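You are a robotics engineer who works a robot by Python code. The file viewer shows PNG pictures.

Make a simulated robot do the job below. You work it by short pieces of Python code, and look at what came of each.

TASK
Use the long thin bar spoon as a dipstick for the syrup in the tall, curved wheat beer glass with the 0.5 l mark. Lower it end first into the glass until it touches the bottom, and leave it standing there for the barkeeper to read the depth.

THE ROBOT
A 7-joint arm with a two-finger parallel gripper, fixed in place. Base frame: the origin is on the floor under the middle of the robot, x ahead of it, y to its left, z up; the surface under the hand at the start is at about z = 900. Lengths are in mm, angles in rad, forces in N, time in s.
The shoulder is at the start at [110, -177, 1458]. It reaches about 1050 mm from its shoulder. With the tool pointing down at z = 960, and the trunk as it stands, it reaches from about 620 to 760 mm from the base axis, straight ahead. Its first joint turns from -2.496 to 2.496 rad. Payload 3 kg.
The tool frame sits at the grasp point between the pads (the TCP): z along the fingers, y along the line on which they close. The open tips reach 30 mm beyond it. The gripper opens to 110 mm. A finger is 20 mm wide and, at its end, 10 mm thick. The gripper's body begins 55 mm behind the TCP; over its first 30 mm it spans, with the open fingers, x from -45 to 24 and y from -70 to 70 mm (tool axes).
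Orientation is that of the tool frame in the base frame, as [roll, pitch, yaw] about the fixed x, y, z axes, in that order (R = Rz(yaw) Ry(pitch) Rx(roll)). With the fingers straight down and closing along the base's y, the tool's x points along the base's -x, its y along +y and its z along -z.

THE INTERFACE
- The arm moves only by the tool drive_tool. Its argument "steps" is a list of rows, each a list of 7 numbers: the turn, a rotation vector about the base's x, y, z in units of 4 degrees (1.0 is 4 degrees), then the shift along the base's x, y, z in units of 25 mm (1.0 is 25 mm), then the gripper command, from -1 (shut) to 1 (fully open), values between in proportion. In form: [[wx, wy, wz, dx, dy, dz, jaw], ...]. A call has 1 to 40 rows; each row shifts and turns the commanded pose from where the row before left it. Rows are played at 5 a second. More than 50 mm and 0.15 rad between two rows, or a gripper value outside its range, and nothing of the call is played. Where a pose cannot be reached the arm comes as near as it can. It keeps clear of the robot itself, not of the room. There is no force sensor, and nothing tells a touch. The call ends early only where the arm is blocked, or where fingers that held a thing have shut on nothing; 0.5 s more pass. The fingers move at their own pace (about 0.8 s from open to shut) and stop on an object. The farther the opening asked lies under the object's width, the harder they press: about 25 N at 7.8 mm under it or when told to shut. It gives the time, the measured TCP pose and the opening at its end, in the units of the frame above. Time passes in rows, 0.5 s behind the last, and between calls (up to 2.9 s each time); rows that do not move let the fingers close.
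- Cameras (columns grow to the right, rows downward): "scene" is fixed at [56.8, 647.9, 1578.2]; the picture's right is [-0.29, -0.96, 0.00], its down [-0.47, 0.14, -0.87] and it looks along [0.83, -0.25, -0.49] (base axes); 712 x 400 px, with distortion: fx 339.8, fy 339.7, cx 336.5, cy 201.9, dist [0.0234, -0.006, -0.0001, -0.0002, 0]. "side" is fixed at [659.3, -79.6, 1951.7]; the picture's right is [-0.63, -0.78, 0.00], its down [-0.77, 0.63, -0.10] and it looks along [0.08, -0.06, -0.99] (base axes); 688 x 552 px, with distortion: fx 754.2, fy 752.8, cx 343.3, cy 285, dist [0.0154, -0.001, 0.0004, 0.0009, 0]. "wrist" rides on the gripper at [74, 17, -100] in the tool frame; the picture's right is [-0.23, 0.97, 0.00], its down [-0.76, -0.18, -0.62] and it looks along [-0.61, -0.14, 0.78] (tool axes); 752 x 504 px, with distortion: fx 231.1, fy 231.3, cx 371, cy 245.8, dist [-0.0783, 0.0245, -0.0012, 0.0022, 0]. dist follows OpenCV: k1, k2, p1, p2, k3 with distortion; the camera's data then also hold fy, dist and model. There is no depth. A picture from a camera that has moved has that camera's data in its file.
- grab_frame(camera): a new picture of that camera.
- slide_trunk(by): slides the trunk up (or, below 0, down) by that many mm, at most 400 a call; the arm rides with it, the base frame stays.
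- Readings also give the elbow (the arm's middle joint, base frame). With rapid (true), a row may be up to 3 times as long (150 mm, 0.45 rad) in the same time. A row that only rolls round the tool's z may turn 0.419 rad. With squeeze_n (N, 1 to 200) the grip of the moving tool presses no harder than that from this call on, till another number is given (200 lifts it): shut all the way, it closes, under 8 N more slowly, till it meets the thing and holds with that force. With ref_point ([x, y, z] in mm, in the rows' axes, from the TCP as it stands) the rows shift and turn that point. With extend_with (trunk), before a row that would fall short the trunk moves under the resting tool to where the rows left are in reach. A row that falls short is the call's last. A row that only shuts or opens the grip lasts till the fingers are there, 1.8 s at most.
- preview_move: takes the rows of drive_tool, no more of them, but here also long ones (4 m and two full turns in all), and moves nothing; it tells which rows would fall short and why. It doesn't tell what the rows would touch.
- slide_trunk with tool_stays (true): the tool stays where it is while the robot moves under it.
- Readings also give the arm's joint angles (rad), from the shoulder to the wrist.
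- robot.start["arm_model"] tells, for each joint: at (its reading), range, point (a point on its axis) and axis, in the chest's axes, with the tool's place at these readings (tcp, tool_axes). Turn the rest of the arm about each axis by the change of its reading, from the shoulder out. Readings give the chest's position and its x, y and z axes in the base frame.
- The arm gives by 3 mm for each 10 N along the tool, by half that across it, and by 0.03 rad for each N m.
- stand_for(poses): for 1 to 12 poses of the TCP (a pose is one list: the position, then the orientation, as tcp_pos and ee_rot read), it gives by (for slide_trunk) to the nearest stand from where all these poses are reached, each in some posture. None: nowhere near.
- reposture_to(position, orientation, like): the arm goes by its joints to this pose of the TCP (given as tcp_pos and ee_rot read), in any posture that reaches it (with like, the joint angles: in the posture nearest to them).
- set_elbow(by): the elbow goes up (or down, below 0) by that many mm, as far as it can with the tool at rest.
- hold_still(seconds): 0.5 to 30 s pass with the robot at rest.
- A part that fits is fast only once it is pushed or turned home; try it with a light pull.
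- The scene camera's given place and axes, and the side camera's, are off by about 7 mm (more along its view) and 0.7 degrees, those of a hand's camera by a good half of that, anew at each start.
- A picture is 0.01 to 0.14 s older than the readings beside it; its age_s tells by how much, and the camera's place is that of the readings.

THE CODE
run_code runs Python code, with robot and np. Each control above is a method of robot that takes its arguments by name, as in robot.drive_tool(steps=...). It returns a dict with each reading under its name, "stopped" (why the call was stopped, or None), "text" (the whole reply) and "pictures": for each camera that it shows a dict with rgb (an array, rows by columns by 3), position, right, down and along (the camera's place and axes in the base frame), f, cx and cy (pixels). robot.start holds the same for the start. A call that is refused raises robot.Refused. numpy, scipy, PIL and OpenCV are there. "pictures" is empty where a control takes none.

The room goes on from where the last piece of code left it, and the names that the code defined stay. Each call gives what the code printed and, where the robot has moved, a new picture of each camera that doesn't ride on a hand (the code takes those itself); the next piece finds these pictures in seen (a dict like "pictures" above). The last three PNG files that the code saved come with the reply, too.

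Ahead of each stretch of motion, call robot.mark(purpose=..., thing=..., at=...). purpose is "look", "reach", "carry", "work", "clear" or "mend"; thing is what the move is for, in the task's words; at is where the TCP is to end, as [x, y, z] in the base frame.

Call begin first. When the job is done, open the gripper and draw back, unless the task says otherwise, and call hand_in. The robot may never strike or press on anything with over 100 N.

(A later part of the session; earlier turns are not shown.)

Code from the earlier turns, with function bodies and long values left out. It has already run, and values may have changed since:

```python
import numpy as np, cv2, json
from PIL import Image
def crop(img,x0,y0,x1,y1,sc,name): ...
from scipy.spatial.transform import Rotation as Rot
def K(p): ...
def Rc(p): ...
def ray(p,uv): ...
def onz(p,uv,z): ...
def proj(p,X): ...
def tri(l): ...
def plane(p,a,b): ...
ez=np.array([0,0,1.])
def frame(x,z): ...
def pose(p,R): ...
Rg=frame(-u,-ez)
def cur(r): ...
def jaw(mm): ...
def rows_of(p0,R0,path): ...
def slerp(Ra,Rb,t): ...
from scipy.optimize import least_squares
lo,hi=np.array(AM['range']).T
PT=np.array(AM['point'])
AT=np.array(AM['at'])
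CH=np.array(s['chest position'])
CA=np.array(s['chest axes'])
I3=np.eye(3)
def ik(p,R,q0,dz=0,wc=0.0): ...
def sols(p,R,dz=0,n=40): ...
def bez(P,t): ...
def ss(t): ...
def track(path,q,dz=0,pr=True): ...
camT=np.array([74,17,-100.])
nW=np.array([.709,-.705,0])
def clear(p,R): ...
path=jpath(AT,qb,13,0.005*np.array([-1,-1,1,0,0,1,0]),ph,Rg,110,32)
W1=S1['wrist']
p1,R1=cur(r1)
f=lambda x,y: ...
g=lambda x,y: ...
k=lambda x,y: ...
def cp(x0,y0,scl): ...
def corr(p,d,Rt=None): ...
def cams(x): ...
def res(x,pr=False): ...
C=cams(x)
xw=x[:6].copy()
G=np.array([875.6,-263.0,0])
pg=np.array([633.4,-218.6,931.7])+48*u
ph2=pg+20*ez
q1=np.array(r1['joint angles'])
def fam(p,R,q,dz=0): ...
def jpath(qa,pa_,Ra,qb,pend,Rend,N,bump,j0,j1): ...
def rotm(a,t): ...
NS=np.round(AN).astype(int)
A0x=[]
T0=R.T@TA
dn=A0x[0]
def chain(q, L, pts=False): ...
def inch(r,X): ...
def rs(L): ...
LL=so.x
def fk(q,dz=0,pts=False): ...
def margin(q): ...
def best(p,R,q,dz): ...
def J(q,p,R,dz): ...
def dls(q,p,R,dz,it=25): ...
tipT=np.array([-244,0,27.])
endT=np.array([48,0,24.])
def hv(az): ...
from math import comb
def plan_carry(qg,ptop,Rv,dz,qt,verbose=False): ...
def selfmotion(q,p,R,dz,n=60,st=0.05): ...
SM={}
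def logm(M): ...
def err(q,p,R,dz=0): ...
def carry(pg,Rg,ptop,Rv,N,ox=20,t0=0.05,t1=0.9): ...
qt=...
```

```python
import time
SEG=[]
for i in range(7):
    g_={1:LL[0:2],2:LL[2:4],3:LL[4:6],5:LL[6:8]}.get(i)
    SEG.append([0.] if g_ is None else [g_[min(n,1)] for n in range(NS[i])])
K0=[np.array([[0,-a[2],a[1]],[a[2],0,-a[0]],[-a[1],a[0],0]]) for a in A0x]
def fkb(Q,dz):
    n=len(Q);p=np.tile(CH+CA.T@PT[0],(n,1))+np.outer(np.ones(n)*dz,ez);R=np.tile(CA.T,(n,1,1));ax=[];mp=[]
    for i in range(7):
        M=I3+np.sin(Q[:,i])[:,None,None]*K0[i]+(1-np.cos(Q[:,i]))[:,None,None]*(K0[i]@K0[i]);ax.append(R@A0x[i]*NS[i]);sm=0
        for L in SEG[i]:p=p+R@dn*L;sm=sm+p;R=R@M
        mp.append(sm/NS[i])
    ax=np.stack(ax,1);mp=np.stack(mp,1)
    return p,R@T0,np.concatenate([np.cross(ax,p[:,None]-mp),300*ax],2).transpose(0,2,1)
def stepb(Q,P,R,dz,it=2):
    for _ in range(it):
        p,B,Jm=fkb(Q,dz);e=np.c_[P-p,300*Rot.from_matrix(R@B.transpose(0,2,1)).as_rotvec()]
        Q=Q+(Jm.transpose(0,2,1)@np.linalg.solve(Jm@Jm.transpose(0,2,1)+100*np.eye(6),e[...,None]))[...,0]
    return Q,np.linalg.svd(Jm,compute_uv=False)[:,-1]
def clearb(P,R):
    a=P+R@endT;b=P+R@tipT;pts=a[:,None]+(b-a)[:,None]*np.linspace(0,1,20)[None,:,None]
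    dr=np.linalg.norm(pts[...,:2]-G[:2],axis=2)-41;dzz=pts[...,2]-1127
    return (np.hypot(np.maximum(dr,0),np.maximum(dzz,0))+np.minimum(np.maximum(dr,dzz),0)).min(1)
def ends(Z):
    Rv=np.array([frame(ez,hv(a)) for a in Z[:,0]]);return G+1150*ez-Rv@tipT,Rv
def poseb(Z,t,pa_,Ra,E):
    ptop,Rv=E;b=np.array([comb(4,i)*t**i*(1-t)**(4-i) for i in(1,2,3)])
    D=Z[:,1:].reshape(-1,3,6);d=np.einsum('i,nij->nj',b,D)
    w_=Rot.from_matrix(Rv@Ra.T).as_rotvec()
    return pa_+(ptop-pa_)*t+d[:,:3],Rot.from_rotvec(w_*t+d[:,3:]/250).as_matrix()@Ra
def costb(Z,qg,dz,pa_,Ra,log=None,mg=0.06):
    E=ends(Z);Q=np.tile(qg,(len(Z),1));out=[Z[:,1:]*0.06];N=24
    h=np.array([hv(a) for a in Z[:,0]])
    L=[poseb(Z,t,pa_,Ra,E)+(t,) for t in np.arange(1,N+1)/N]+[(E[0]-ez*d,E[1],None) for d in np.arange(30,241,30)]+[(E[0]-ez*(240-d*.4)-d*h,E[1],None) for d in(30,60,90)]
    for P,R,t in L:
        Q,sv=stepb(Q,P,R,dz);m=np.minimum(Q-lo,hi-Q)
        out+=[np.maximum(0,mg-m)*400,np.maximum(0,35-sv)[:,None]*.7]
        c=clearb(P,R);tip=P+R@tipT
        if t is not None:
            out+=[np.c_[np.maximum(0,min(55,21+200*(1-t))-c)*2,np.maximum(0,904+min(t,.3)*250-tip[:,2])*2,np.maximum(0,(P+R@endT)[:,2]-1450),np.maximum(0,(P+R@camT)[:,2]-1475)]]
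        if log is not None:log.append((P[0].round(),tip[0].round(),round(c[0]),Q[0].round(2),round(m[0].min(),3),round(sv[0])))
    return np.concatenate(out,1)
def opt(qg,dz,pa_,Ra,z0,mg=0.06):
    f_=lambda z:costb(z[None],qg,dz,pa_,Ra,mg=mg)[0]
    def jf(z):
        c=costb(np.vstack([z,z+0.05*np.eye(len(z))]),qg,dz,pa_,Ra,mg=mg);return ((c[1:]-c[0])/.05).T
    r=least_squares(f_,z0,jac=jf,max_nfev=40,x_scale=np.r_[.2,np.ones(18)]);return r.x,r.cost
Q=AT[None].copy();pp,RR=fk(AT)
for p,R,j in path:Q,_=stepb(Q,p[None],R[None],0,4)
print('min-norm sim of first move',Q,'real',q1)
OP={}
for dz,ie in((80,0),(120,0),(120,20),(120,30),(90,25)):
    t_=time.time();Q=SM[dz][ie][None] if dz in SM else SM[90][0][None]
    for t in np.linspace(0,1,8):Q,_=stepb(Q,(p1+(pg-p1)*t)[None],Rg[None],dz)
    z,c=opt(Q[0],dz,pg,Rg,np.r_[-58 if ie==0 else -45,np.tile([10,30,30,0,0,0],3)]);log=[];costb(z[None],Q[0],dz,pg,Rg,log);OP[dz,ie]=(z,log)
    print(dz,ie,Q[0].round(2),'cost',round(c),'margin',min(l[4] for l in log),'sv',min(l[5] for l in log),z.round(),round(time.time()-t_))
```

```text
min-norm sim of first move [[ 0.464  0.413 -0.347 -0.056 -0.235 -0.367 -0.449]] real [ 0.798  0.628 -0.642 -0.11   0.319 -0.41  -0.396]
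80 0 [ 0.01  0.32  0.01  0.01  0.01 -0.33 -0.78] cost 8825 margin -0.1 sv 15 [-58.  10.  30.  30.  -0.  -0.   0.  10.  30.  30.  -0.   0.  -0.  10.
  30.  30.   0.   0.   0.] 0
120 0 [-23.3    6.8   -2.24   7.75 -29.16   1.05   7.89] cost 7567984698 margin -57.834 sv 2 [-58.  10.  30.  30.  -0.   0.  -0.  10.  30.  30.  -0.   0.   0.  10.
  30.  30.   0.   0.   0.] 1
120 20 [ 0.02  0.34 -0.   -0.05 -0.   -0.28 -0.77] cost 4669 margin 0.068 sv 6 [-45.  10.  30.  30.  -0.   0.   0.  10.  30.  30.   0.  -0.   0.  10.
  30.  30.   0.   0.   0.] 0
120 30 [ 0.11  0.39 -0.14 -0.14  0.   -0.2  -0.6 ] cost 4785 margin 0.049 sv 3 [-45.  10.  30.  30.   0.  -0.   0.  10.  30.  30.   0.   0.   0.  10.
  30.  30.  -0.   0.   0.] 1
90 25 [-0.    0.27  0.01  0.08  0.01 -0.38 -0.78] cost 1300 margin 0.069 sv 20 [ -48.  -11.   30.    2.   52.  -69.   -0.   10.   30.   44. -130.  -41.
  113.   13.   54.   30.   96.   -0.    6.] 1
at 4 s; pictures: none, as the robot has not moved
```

```python
SEG[6]=[LL[8]]
print(fkb(q1[None],0)[0],fk(q1)[0],np.abs(fkb(q1[None],0)[2][0]-J(q1,*fk(q1),0)[1]).max())
Q=AT[None].copy()
for p,R,j in path:Q,_=stepb(Q,p[None],R[None],0,4)
print('min-norm sim of first move',Q,'real',q1)
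OP={}
for dz,ie in((90,0),(120,0),(120,20),(120,30),(90,25),(90,30)):
    t_=time.time();Q=SM[dz][ie][None]
    for t in np.linspace(0,1,8):Q,_=stepb(Q,(p1+(pg-p1)*t)[None],Rg[None],dz)
    z,c=opt(Q[0],dz,pg,Rg,np.r_[-60 if ie==0 else -45,np.tile([10,30,30,0,0,0],3)]);log=[];costb(z[None],Q[0],dz,pg,Rg,log);OP[dz,ie]=(z,log)
    print(dz,ie,Q[0].round(2),'cost',round(c),'margin',min(l[4] for l in log),'sv',min(l[5] for l in log),z.round(),round(time.time()-t_))
```

```text
[[ 699.311 -119.825  977.56 ]] [ 699.302 -119.795  977.56 ] 0.06956352223141948
min-norm sim of first move [[ 0.843  0.589 -0.646 -0.075  0.194 -0.443 -0.362]] real [ 0.798  0.628 -0.642 -0.11   0.319 -0.41  -0.396]
90 0 [ 0.7   0.56 -0.52 -0.2   0.13 -0.27 -0.53] cost 720 margin 0.043 sv 8 [-67.   6.  -8.   3.  38. -38.  17.  89.  22.   4.  36. -12. 103.  36.
 137. 166. -61. -43.  -5.] 1
120 0 [ 0.62  0.53 -0.44 -0.2   0.03 -0.26 -0.52] cost 611 margin 0.059 sv 11 [ -61.   93.    4.   70.   48.   22.  -10.  -66.  -10.   -4.  -78.  -20.
   89.   80.   80.  164.  -98.  -43. -170.] 2
120 20 [ 0.66  0.21 -0.46  0.21 -0.7  -0.56 -0.86] cost 119 margin 0.048 sv 26 [-56. -14.  -6.  10.   3. -31.   5.  -8.   1.   7.  -4. -36.   3.  15.
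  66. 163. -11. -86. -55.] 2
120 30 [ 0.26  0.21 -0.21  0.3  -0.34 -0.62 -0.87] cost 60 margin 0.059 sv 52 [ -4.  26.   0. -19.  -2. -23.  -1.   5.   4.   8.   3. -10.  -3. -11.
  33. 166.  22. -28. -28.] 2
90 25 [ 0.57  0.21 -0.44  0.26 -0.7  -0.61 -0.92] cost 74 margin 0.057 sv 88 [-38.  -0.  -0.   4.   2. -25.   1.  -1.   8.  10.   0. -18.  -3.   2.
  64. 165.  -1. -57. -46.] 2
90 30 [ 0.37  0.21 -0.31  0.31 -0.52 -0.64 -0.92] cost 80 margin 0.052 sv 40 [-17.  41.   0. -40.   5. -63.  -2.  -6.   3.  12.   7. -19.  -3. -18.
  37. 165.  17. -42. -35.] 2
at 4 s; pictures: none, as the robot has not moved
```

```python
robot.mark(purpose='reach',thing='bar spoon',at=[float(v) for v in pg])
r=robot.slide_trunk(by=100,tool_stays=True);print(r['text'])
if r['stopped'] is None and r['tcp_pos'][2]>965:
    r=robot.set_elbow(by=float(1216-r['elbow'][2]));print(r['text'])
r2=r
W2=robot.grab_frame(camera='wrist')['pictures']['wrist'];crop(W2['rgb'],240,0,480,320,4,'a.png')
```

```text
time: 6.5
tcp_pos: [699.7, -121.2, 974.7]
ee_rot: [3.141, 0.004, -2.382]
opening: 32.0
joint angles: [0.565, 0.559, -0.48, -0.164, 0.103, -0.325, -0.424]
elbow: [544.4, -176.6, 1356.3]
trunk travel left (down, up): [-865.0, 25.0]
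chest position: [3.9, -2.2, 1473.1]
chest axes: [[1.0, 0.0, -0.0023], [0.0, 1.0, 0.0014], [0.0023, -0.0014, 1.0]]
time: 9.2
tcp_pos: [700.0, -121.4, 975.2]
ee_rot: [3.14, 0.001, -2.381]
opening: 32.0
joint angles: [0.641, 0.525, -0.51, -0.124, 0.005, -0.36, -0.386]
elbow: [532.7, -186.2, 1343.1]
trunk travel left (down, up): [-865.0, 25.0]
chest position: [3.7, -1.3, 1477.4]
chest axes: [[1.0, 0.0, -0.0022], [0.0, 1.0, 0.0015], [0.0022, -0.0015, 1.0]]
at 9 s; pictures: scene, side, a.png
```

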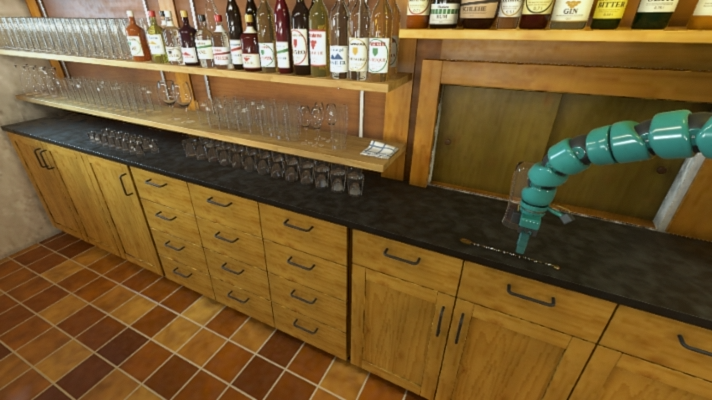

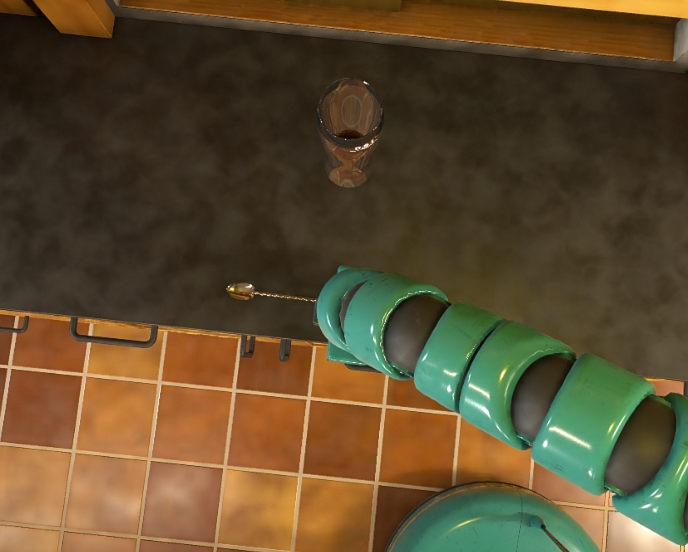

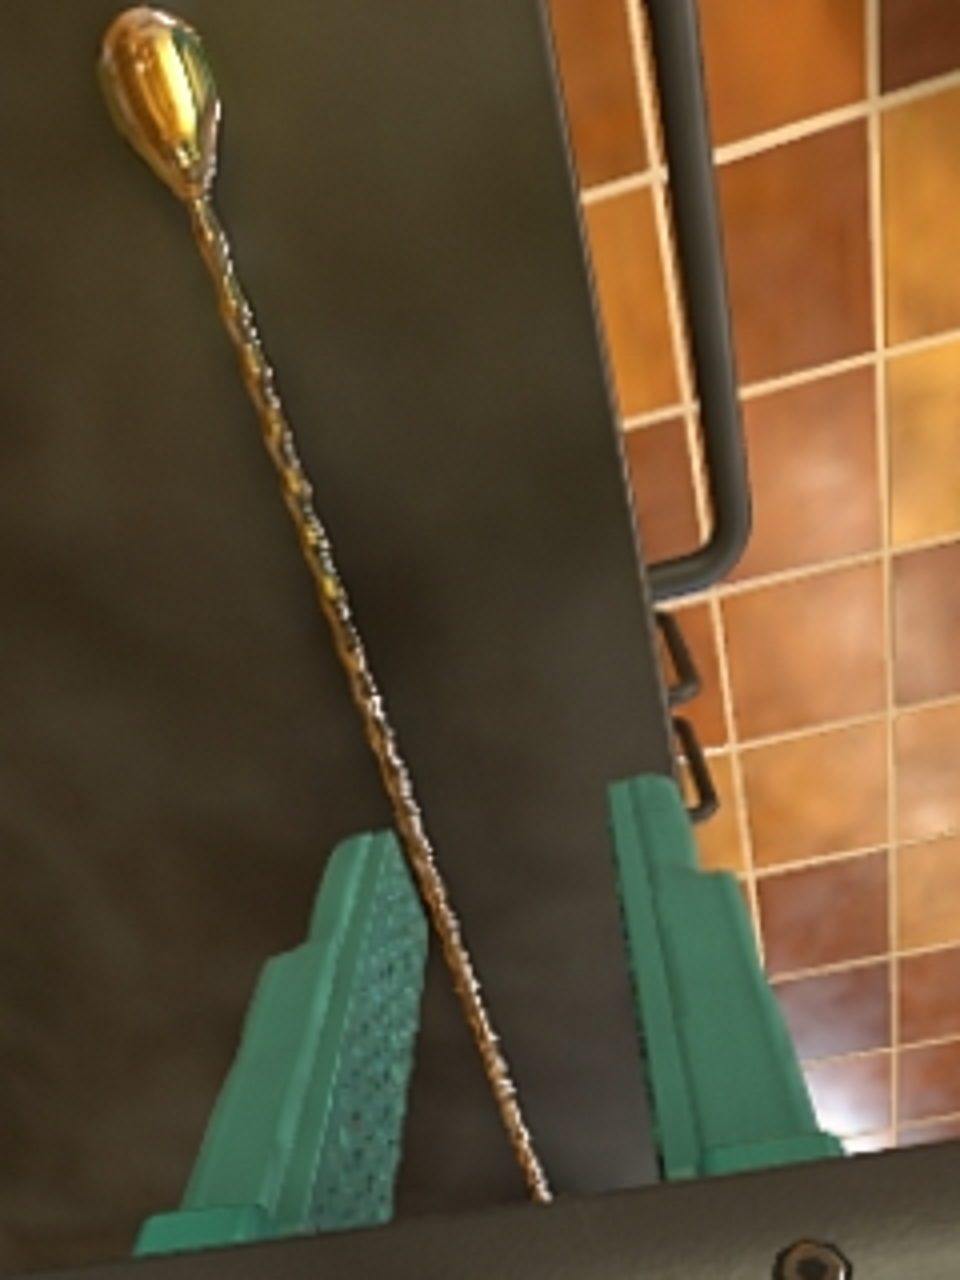

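```python
p2,R2=cur(r2);q2=np.array(r2['joint angles']);DZ=r2['chest position'][2]-CH[2];print(fk(q2,DZ)[0],p2)
Q=q2[None]
for t in np.linspace(0,1,8):Q,_=stepb(Q,(p2+(pg-p2)*t)[None],Rg[None],DZ)
qg=Q[0];print(qg)
N=5;pa=[(bez([p2,np.r_[ph2[:2],968],ph2],ss(t)),slerp(R2,Rg,ss(t)),jaw(32)) for t in np.arange(1,N+1)/N]+[(pg,Rg,0)]
def zpath(z,N,pa_,Ra):
    E=ends(z[None]);return [tuple(a[0] for a in poseb(z[None],ss(t),pa_,Ra,E))+(-1,) for t in np.arange(1,N+1)/N]
def tail(pc):
    ptop,Rv,_=pc[-1];h=Rv[:,2]
    return [(ptop-ez*d,Rv,-1) for d in(40,80,120,160,200,240)]+[(ptop-ez*225-40*h,Rv,0),(ptop-ez*200-100*h,Rv,0)]
print(robot.preview_move(steps=rows_of(p2,R2,pa))['text'])
for key in OP:
    pc=zpath(OP[key][0],24,pg,Rg);print(key,robot.preview_move(steps=rows_of(p2,R2,pa+pc+tail(pc)))['text'][:210])
for az in(-50,-55,-60,-65):
    for ox in(-20,0,20):
        Rv=frame(ez,hv(az));pc=carry(pg,Rg,G+1150*ez-Rv@tipT,Rv,24,ox);print(az,ox,robot.preview_move(steps=rows_of(p2,R2,pa+pc+tail(pc)))['text'][:170])
for ph3 in(pg+43*ez,pg+70*ez):
    qd,e=best(ph3,Rg,np.array([.57,.21,-.44,.26,-.7,-.61,-.92]),DZ);print(qd,e)
    qd,e=ik(ph3,Rg,np.array([.57,.21,-.44,.26,-.7,-.61,-.92]),DZ);print(qd,e)
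    for t in np.linspace(0,1,7):
        p,R=fk(q2+(qd-q2)*t,DZ);print('   ',p.round(),np.degrees(logm(R@Rg.T)).round(1))
```

```text
[ 696.644 -119.643  977.92 ] [ 700.  -121.4  975.2]
[ 0.739  0.527 -0.513 -0.177  0.011 -0.289 -0.48 ]
every row is in reach
(90, 0) would fall short: row 21, 22, 23, 24, 34, 35, 36, 37, 38 (row 21: the arm can't take that pose from this posture; short by 25.0 mm and 0.087 rad; the last pose is in reach with the trunk moved by -50.0 mm; with
(120, 0) would fall short: row 23, 24, 36 (row 23: the arm can't take that pose from this posture; short by 22.0 mm and 0.07 rad; another posture of the arm reaches the last pose; with extend_with the robot looks for a 
(120, 20) every row is in reach
(120, 30) every row is in reach
(90, 25) every row is in reach
(90, 30) every row is in reach
-50 -20 every row is in reach
-50 0 every row is in reach
-50 20 every row is in reach
-55 -20 every row is in reach
-55 0 every row is in reach
-55 20 every row is in reach
-60 -20 would fall short: row 36 (row 36: the arm can't take that pose from this posture; short by 11.0 mm and 0.0 rad; another posture of the arm reaches the last pose; with ext
-60 0 would fall short: row 36 (row 36: the arm can't take that pose from this posture; short by 16.0 mm and 0.0 rad; another posture of the arm reaches the last pose; with ext
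-60 20 would fall short: row 36 (row 36: the arm can't take that pose from this posture; short by 11.0 mm and 0.0 rad; another posture of the arm reaches the last pose; with ext
-65 -20 would fall short: row 35, 36, 37, 38 (row 35: the arm can't take that pose from this posture; short by 38.0 mm and 0.0 rad; another posture of the arm reaches the last po
-65 0 would fall short: row 35, 36, 37, 38 (row 35: the arm can't take that pose from this posture; short by 38.0 mm and 0.0 rad; another posture of the arm reaches the last po
-65 20 would fall short: row 35, 36, 37, 38 (row 35: the arm can't take that pose from this posture; short by 39.0 mm and 0.0 rad; another posture of the arm reaches the last po
[ 0.617  0.205 -0.496  0.267 -0.795 -0.622 -0.94 ] 0.005088208682107833
[ 0.569  0.207 -0.468  0.279 -0.761 -0.629 -0.947] 0.00014196497750205232
    [ 697. -120.  978.] [-0.   0.2  0.2]
    [717. -87. 986.] [ 1.7 -2.3  7.4]
    [733. -74. 995.] [ 2.2 -4.8 11.4]
    [ 742.  -81. 1001.] [ 1.9 -6.5 12.2]
    [ 737. -106. 1001.] [ 1.  -6.4 10.3]
    [ 713. -143.  992.] [ 0.3 -4.3  6. ]
    [ 668. -186.  975.] [ 0.  0. -0.]
[ 0.604  0.21  -0.515  0.284 -0.836 -0.646 -0.966] 0.006843714598689789
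[ 0.569  0.211 -0.494  0.293 -0.812 -0.652 -0.972] 0.00024166644229130848
    [ 697. -120.  978.] [-0.   0.2  0.2]
    [718. -85. 989.] [ 1.2 -2.5  8.2]
    [ 735.  -71. 1004.] [ 1.3 -5.3 12.7]
    [ 745.  -78. 1016.] [ 0.6 -7.  13.6]
    [ 740. -104. 1021.] [-0.2 -7.  11.5]
    [ 716. -143. 1016.] [-0.6 -4.7  6.7]
    [ 668. -186. 1002.] [ 0.  0. -0.]
at 9 s; pictures: scene, side
```

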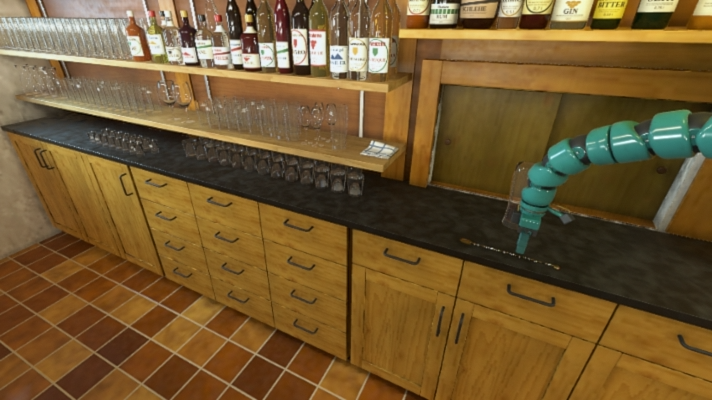

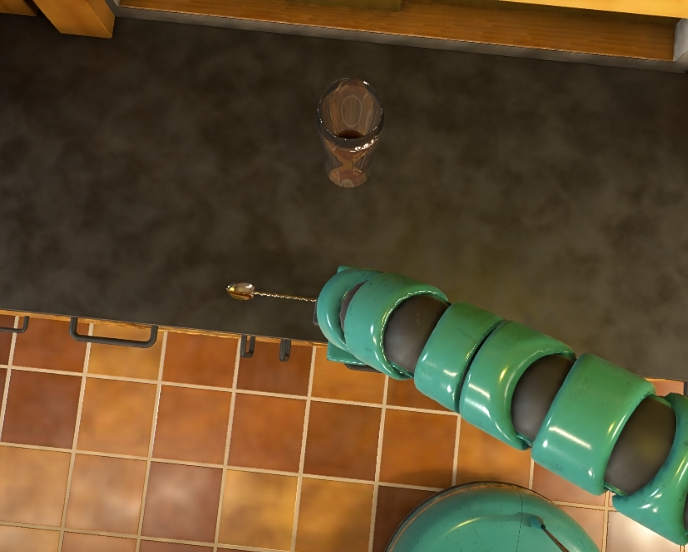

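```python
N=6;pa=[(bez([p2,np.r_[ph2[:2],968],ph2],ss(t)),slerp(R2,Rg,ss(t)),jaw(32)) for t in np.arange(1,N+1)/N]
robot.mark(purpose='reach',thing='bar spoon',at=[float(v) for v in pg])
r3=robot.drive_tool(steps=rows_of(p2,R2,pa));print(r3['text'],ph2)
p3,R3=cur(r3)
W3=robot.grab_frame(camera='wrist')['pictures']['wrist'];crop(W3['rgb'],270,70,470,320,5,'a.png');crop(W3['rgb'],0,0,752,504,1.8,'b.png')
```

```text
time: 11.6
tcp_pos: [666.7, -185.4, 954.1]
ee_rot: [3.14, 0.001, -2.381]
opening: 32.0
joint angles: [0.756, 0.565, -0.555, -0.197, 0.152, -0.281, -0.51]
elbow: [523.0, -219.8, 1351.4]
joints allow a turn about the tool's z of: [3.665, -2.443]
trunk travel left (down, up): [-869.0, 21.0]
chest position: [3.4, -1.6, 1477.7]
chest axes: [[1.0, 0.0, -0.0021], [0.0, 1.0, 0.0017], [0.0021, -0.0017, 1.0]] [ 668.209 -185.55   951.7  ]
at 12 s; pictures: scene, side, a.png, b.png
```

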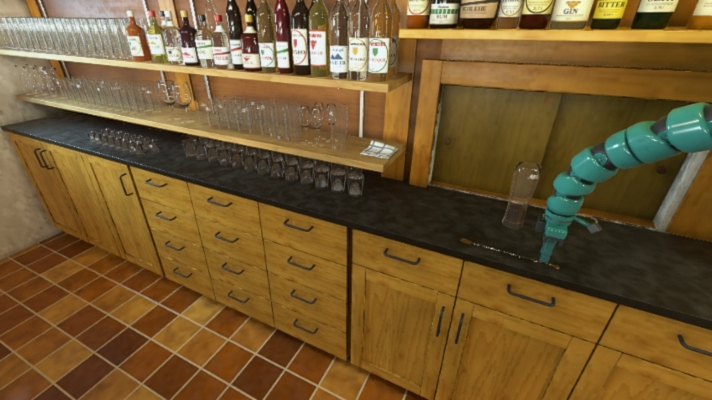

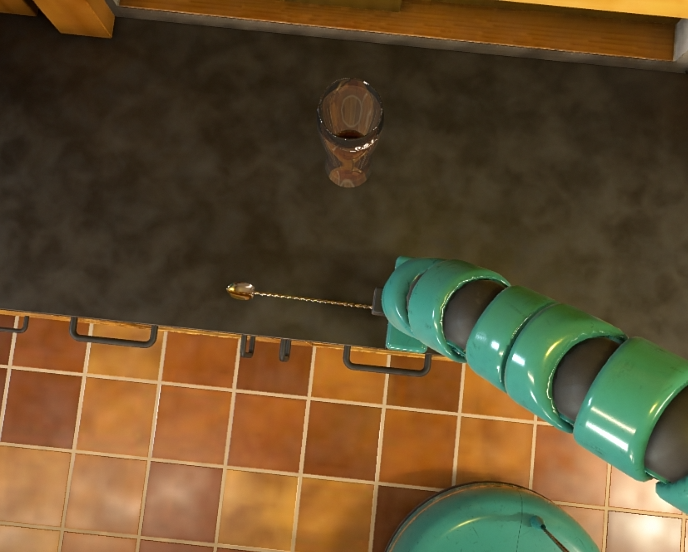

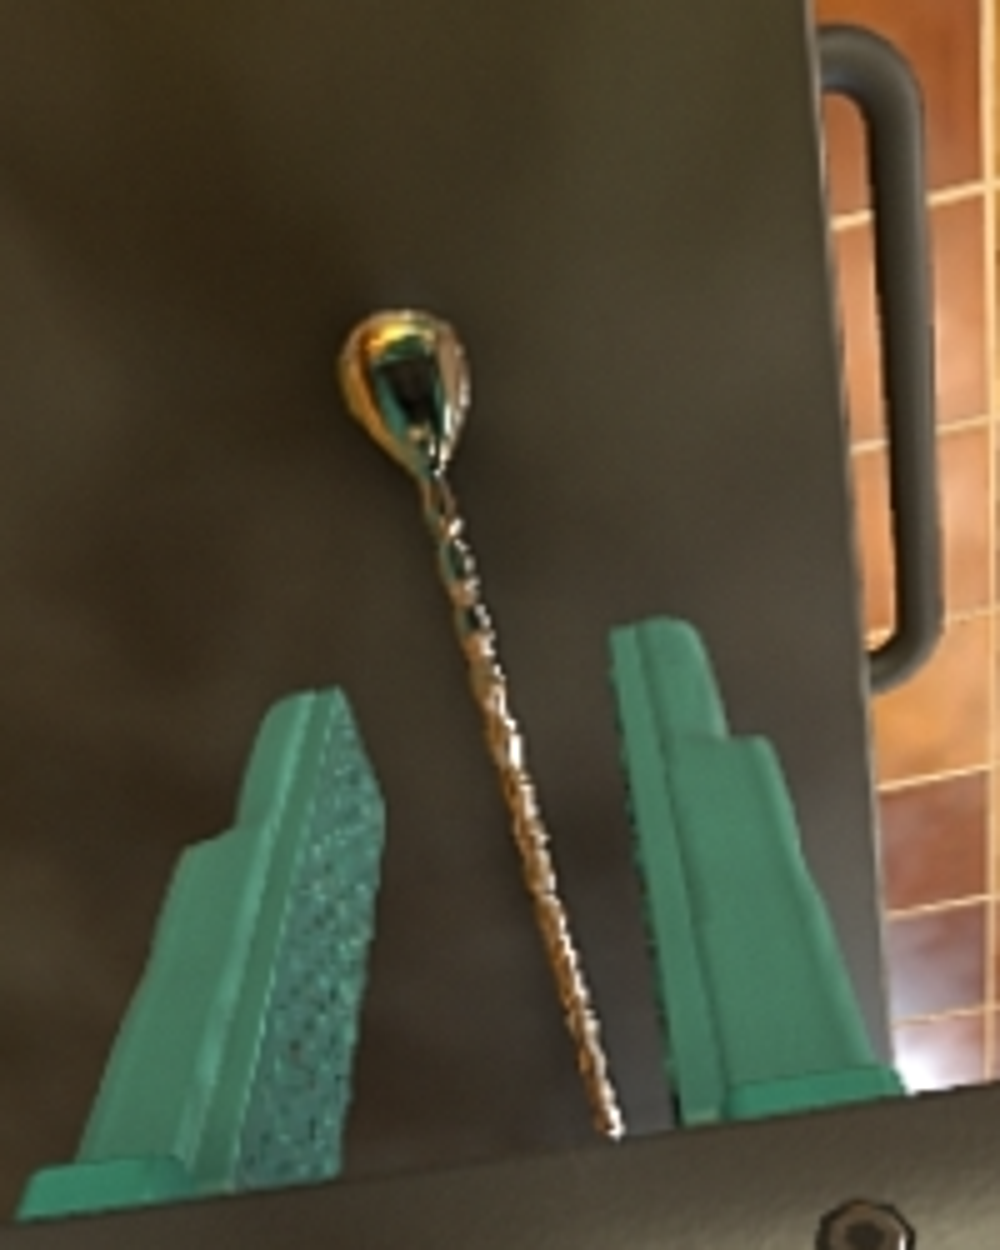

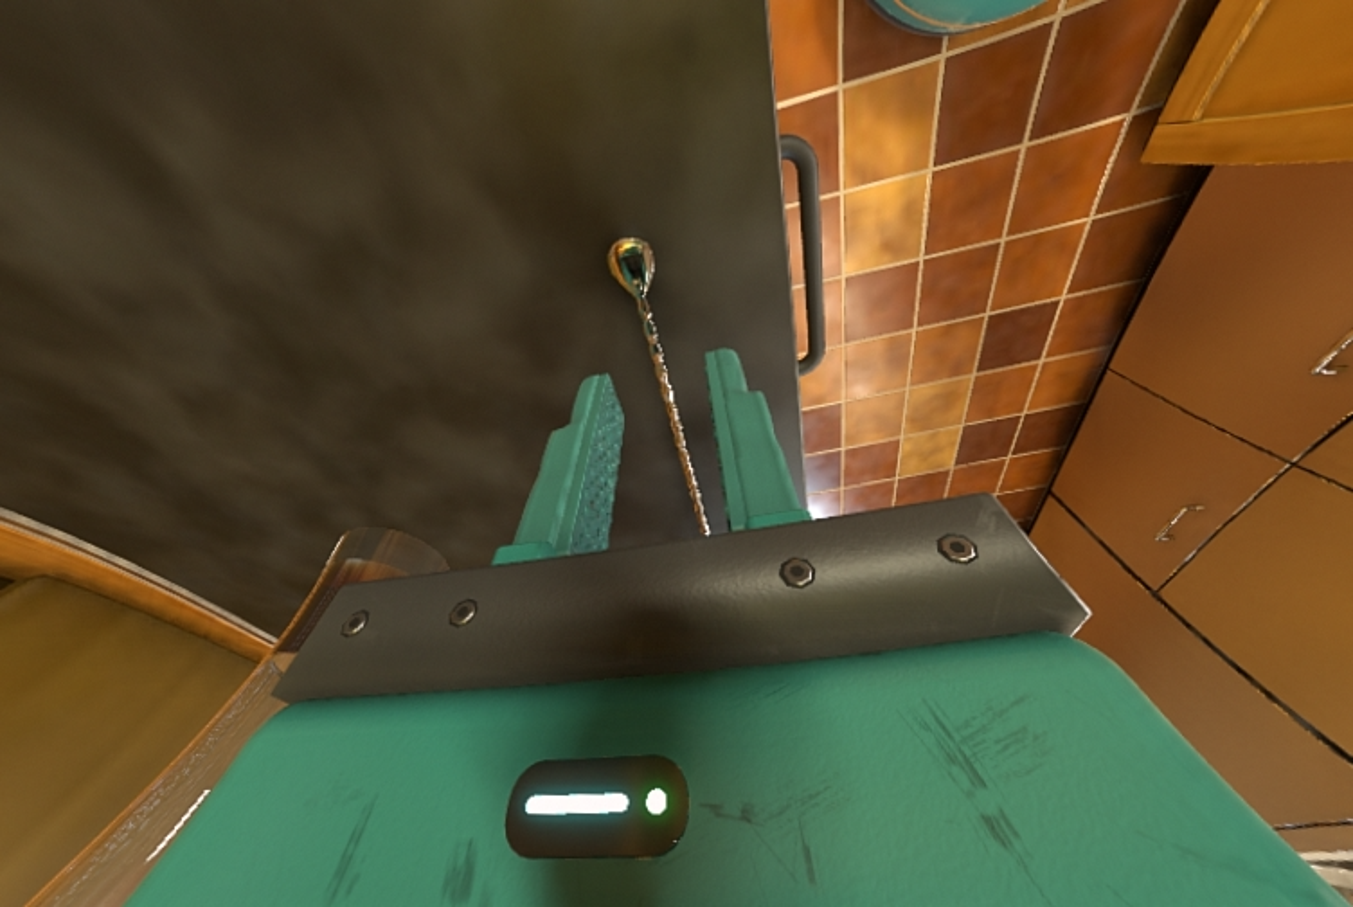

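```python
c3=corr(W3,xw,R3);c1=corr(W1,xw,R1);c2=corr(W2,xw,R2);f3=lambda x,y:(270+x/5-.5,70+y/5-.5)
print('neck',tri([(c3,f3(432,476)),(c1,f(192,200)),(c2,f(197,203))]))
print('ball',tri([(c3,f3(404,375)),(c1,f(149,76)),(c2,f(154,80))]))
for uv in[(397,309),(432,476),(490,695),(540,880),(611,1135)]:
    X=onz(c3,f3(*uv),907);print(X,R3.T@(X-p3))
for uv in[(339,685),(610,629),(385,805)]:
    o,d=ray(c3,f3(*uv));o=R3.T@(o-p3);d=R3.T@d;print('finger',o+d*(30-o[2])/d[2])
```

```text
neck (array([ 649.485, -206.537,  904.182]), [0.2, 0.5, 0.7])
ball (array([ 639.688, -215.618,  905.392]), [0.1, 0.6, 0.7])
[ 632.894 -219.871  907.   ] [48.299 -1.742 47.049]
[ 648.372 -206.787  907.   ] [28.067 -2.934 47.067]
[ 672.144 -184.479  907.   ] [-4.532 -3.16  47.1  ]
[ 697.49  -160.483  907.   ] [-39.435  -3.25   47.134]
[ 745.415 -114.57   907.   ] [-105.803   -3.026   47.201]
finger [ 10.583 -18.882  30.   ]
finger [10.506 15.778 30.   ]
finger [ -8.451 -18.528  30.   ]
at 12 s; pictures: none, as the robot has not moved
```

```python
pg=p3+R3@np.array([0,-1.3,0]);pg[2]=931.2
N=4;pa=[(p3+(pg-p3)*t,R3,jaw(32-10*t)) for t in(.3,.65,.9,1)]
robot.mark(purpose='reach',thing='bar spoon',at=[float(v) for v in pg])
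r4=robot.drive_tool(steps=rows_of(p3,R3,pa));print(r4['text'],pg)
p4,R4=cur(r4)
W4=robot.grab_frame(camera='wrist')['pictures']['wrist'];crop(W4['rgb'],270,70,470,320,5,'a.png')
```

```text
time: 12.6
tcp_pos: [667.5, -186.5, 931.2]
ee_rot: [-3.139, -0.002, -2.382]
opening: 22.9
joint angles: [0.691, 0.545, -0.499, -0.199, 0.065, -0.269, -0.497]
elbow: [529.4, -217.8, 1332.5]
joints allow a turn about the tool's z of: [3.665, -2.443]
trunk travel left (down, up): [-869.0, 21.0]
chest position: [3.6, -1.6, 1477.7]
chest axes: [[1.0, 0.0, -0.0022], [0.0, 1.0, 0.0017], [0.0022, -0.0017, 1.0]] [ 667.596 -186.342  931.2  ]
at 13 s; pictures: scene, side, a.png
```

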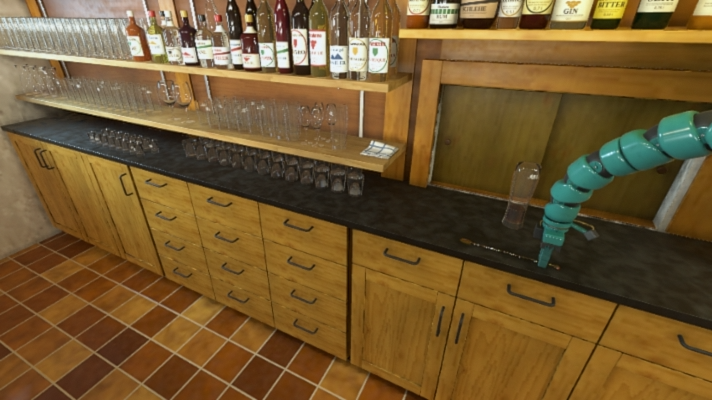

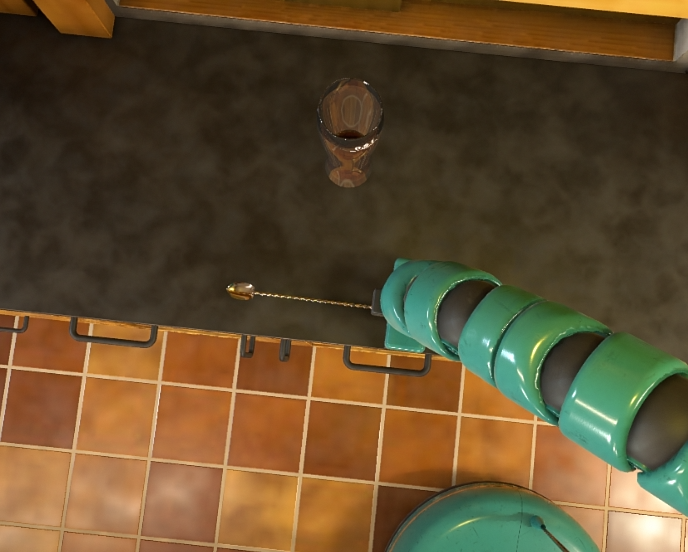

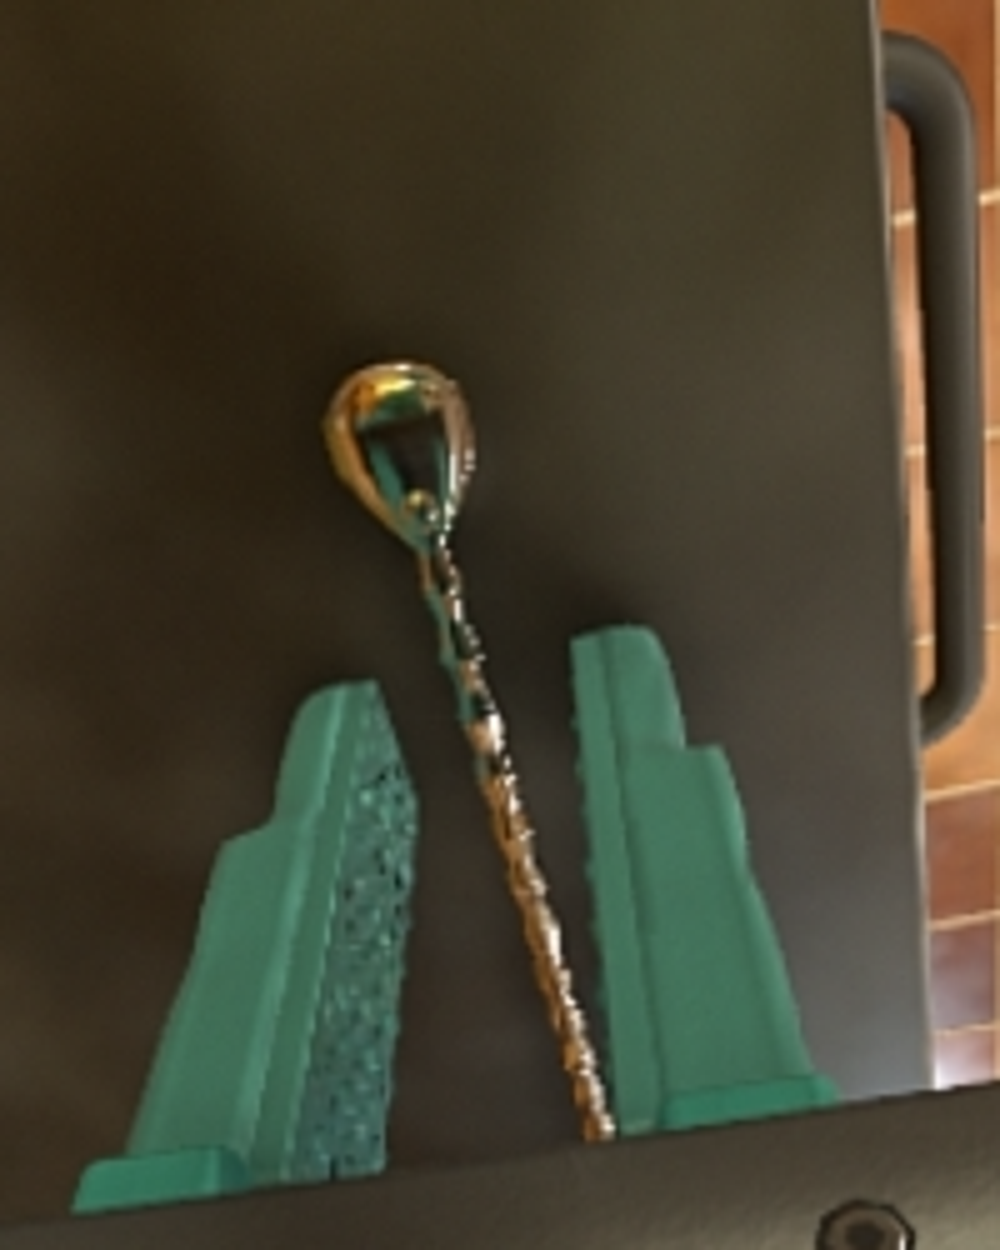

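```python
robot.mark(purpose='reach',thing='bar spoon',at=[float(v) for v in pg])
r5=robot.drive_tool(steps=[[0,0,0,0,0,0,-1]]);print(r5['text'])
p5,R5=cur(r5)
W5=robot.grab_frame(camera='wrist')['pictures']['wrist'];crop(W5['rgb'],270,70,470,320,5,'a.png')
for key in[(120,20),(90,25),(90,30)]:
    pc=zpath(OP[key][0],30,p5,R5);print(key,robot.preview_move(steps=rows_of(p5,R5,pc+tail(pc)))['text'][:210])
for az in(-35,-45,-50,-55):
    for ox in(-20,0,20):
        Rv=frame(ez,hv(az));pc=carry(p5,R5,G+1150*ez-Rv@tipT,Rv,30,ox);print(az,ox,robot.preview_move(steps=rows_of(p5,R5,pc+tail(pc)))['text'][:170])
```

```text
time: 13.4
tcp_pos: [668.0, -186.0, 931.3]
ee_rot: [-3.139, 0.0, -2.382]
opening: 3.0
joint angles: [0.689, 0.545, -0.497, -0.199, 0.063, -0.271, -0.499]
elbow: [530.9, -218.0, 1330.9]
joints allow a turn about the tool's z of: [3.665, -2.443]
trunk travel left (down, up): [-869.0, 21.0]
chest position: [3.6, -1.6, 1477.7]
chest axes: [[1.0, 0.0, -0.0022], [0.0, 1.0, 0.0017], [0.0022, -0.0017, 1.0]]
(120, 20) every row is in reach
(90, 25) every row is in reach
(90, 30) every row is in reach
-35 -20 every row is in reach
-35 0 every row is in reach
-35 20 every row is in reach
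-45 -20 every row is in reach
-45 0 every row is in reach
-45 20 every row is in reach
-50 -20 every row is in reach
-50 0 every row is in reach
-50 20 every row is in reach
-55 -20 every row is in reach
-55 0 every row is in reach
-55 20 every row is in reach
at 13 s; pictures: scene, side, a.png
```

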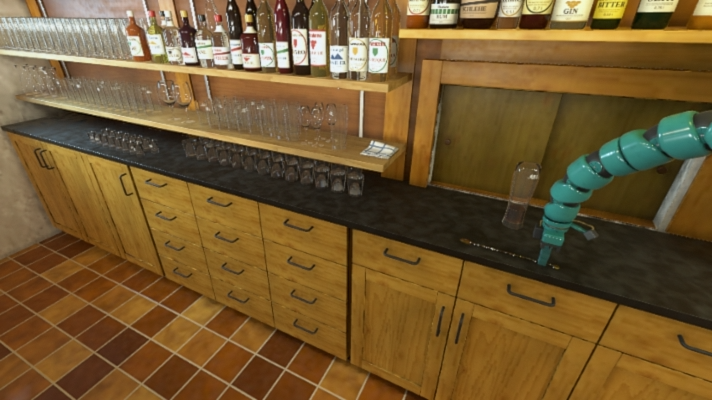

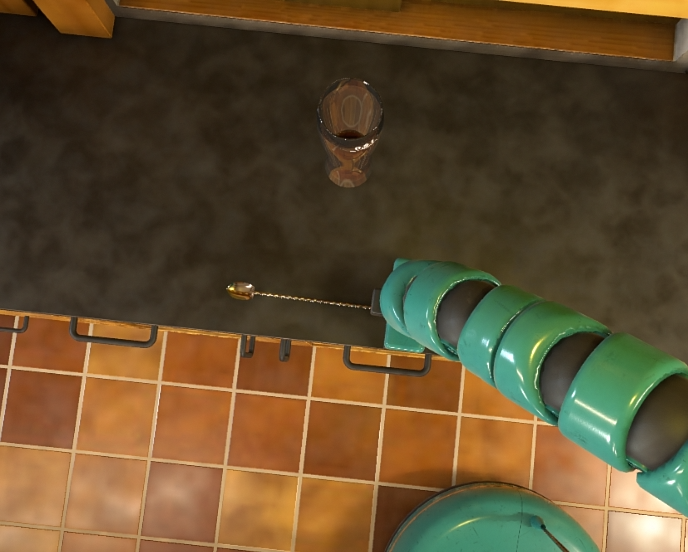

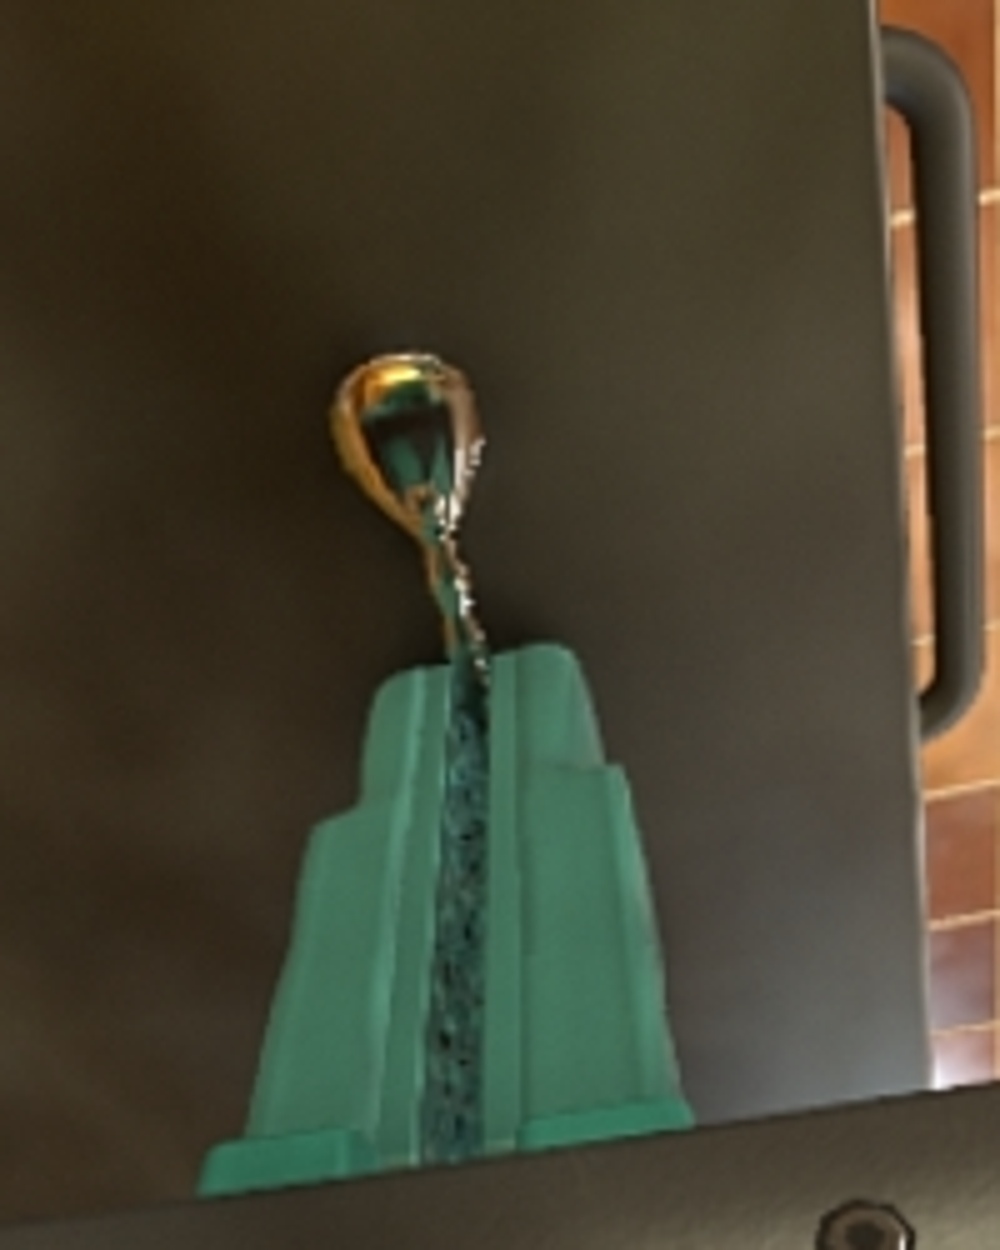

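```python
az=-50;h=hv(az);Rv=frame(ez,h);ptop=G+1152*ez-Rv@tipT
def cpose(a,pg,Rg,ptop,Rv,ox=-20):
    # a: 0..1 along the same curve as previewed
    t=0.5-np.sin(np.arcsin(1-2*a)/3)
    ta=pg+Rg@tipT;tb=ptop+Rv@tipT
    Ct=[ta,ta+[10,0,80],np.r_[ta[0]+ox,ta[1]-20,tb[2]-40],tb+[-20+ox/2,100,15],tb]
    R=slerp(Rg,Rv,ss((t-.05)/.85));return (bez(Ct,a)-R@tipT,R,-1)
box=np.array([[a,b,c] for a in(-45,-10,24) for b in(-70,-35,0,35,70) for c in(-55,-90,-130)])
def bclear(p,R):
    X=p+box@R.T;return np.hypot(np.maximum(np.linalg.norm(X[:,:2]-G[:2],axis=1)-41,0),np.maximum(X[:,2]-1127,0)).min()
for a in np.linspace(0,1,11):
    p,R,_=cpose(a,p5,R5,ptop,Rv);print(round(a,1),p.round(),(p+R@tipT).round(),round(clear(p,R)),round(bclear(p,R)),(p+R@camT)[2].round(),((p+R@camT)@nW).round())
pc=[cpose(0.2*ss(t),p5,R5,ptop,Rv) for t in np.arange(1,8)/7]
rows=rows_of(p5,R5,pc);t=robot.preview_move(steps=rows)['text'];print(t)
if t.startswith('every'):
    robot.mark(purpose='carry',thing='bar spoon to the wheat beer glass',at=[float(v) for v in ptop])
    r6=robot.drive_tool(steps=rows);print(r6['text'],pc[-1][0]);p6,R6=cur(r6)
    S6={c:robot.grab_frame(camera=c)['pictures'][c] for c in('side','scene','wrist')}
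    crop(S6['wrist']['rgb'],270,70,470,320,5,'a.png')
    def overlay(pic,cam,pts,name,mg=25,size=1000):
        uv=proj(cam,pts);x0,y0=np.floor(uv.min(0)-mg).astype(int);x1,y1=np.ceil(uv.max(0)+mg).astype(int);scl=max(1,int(size/max(x1-x0,y1-y0)))
        im=np.array(Image.fromarray(pic['rgb']).crop((x0,y0,x1,y1)).resize(((x1-x0)*scl,(y1-y0)*scl),Image.BICUBIC))
        for a,b in uv:cv2.circle(im,(int((a+.5-x0)*scl),int((b+.5-y0)*scl)),2,(255,0,255),-1)
        Image.fromarray(im).save(name);print(name,x0,y0,scl)
    sp=[p6+R6@np.array(v) for v in([48,0,24],[-100,0,24.5],[-244,0,25])]
    overlay(S6['scene'],C['sc'],sp,'b.png');overlay(S6['side'],C['sd'],sp,'c.png')
```

```text
0.0 [ 668. -186.  931.] [845. -18. 904.] 158 98 1031.0 585.0
0.1 [ 686. -198.  990.] [847. -20. 939.] 142 82 1095.0 604.0
0.2 [ 710. -210. 1064.] [846. -25. 976.] 121 68 1174.0 623.0
0.3 [ 734. -216. 1139.] [ 844.  -36. 1014.] 98 88 1252.0 636.0
0.4 [ 758. -218. 1212.] [ 842.  -53. 1050.] 85 141 1324.0 644.0
0.5 [ 780. -216. 1276.] [ 842.  -77. 1083.] 94 187 1385.0 647.0
0.6 [ 801. -212. 1329.] [ 844. -107. 1111.] 97 217 1432.0 648.0
0.7 [ 819. -209. 1367.] [ 848. -142. 1133.] 80 235 1463.0 647.0
0.8 [ 834. -209. 1390.] [ 855. -181. 1147.] 48 242 1477.0 648.0
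0.9 [ 847. -215. 1399.] [ 864. -222. 1154.] 27 240 1476.0 654.0
1.0 [ 858. -242. 1396.] [ 876. -263. 1152.] 25 228 1470.0 678.0
every row is in reach
time: 15.4
tcp_pos: [708.0, -208.9, 1062.9]
ee_rot: [-2.94, -0.254, -2.188]
opening: 3.0
joint angles: [0.627, 0.646, -0.56, -0.183, 0.031, -0.375, -0.546]
elbow: [535.2, -169.3, 1422.3]
joints allow a turn about the tool's z of: [3.491, -2.443]
trunk travel left (down, up): [-869.0, 21.0]
chest position: [3.8, -1.4, 1477.7]
chest axes: [[1.0, 0.0, -0.0023], [0.0, 1.0, 0.0015], [0.0023, -0.0015, 1.0]] [ 709.579 -209.552 1063.564]
b.png 438 191 6
c.png 195 232 3
at 15 s; pictures: scene, side, a.png, b.png, c.png
```

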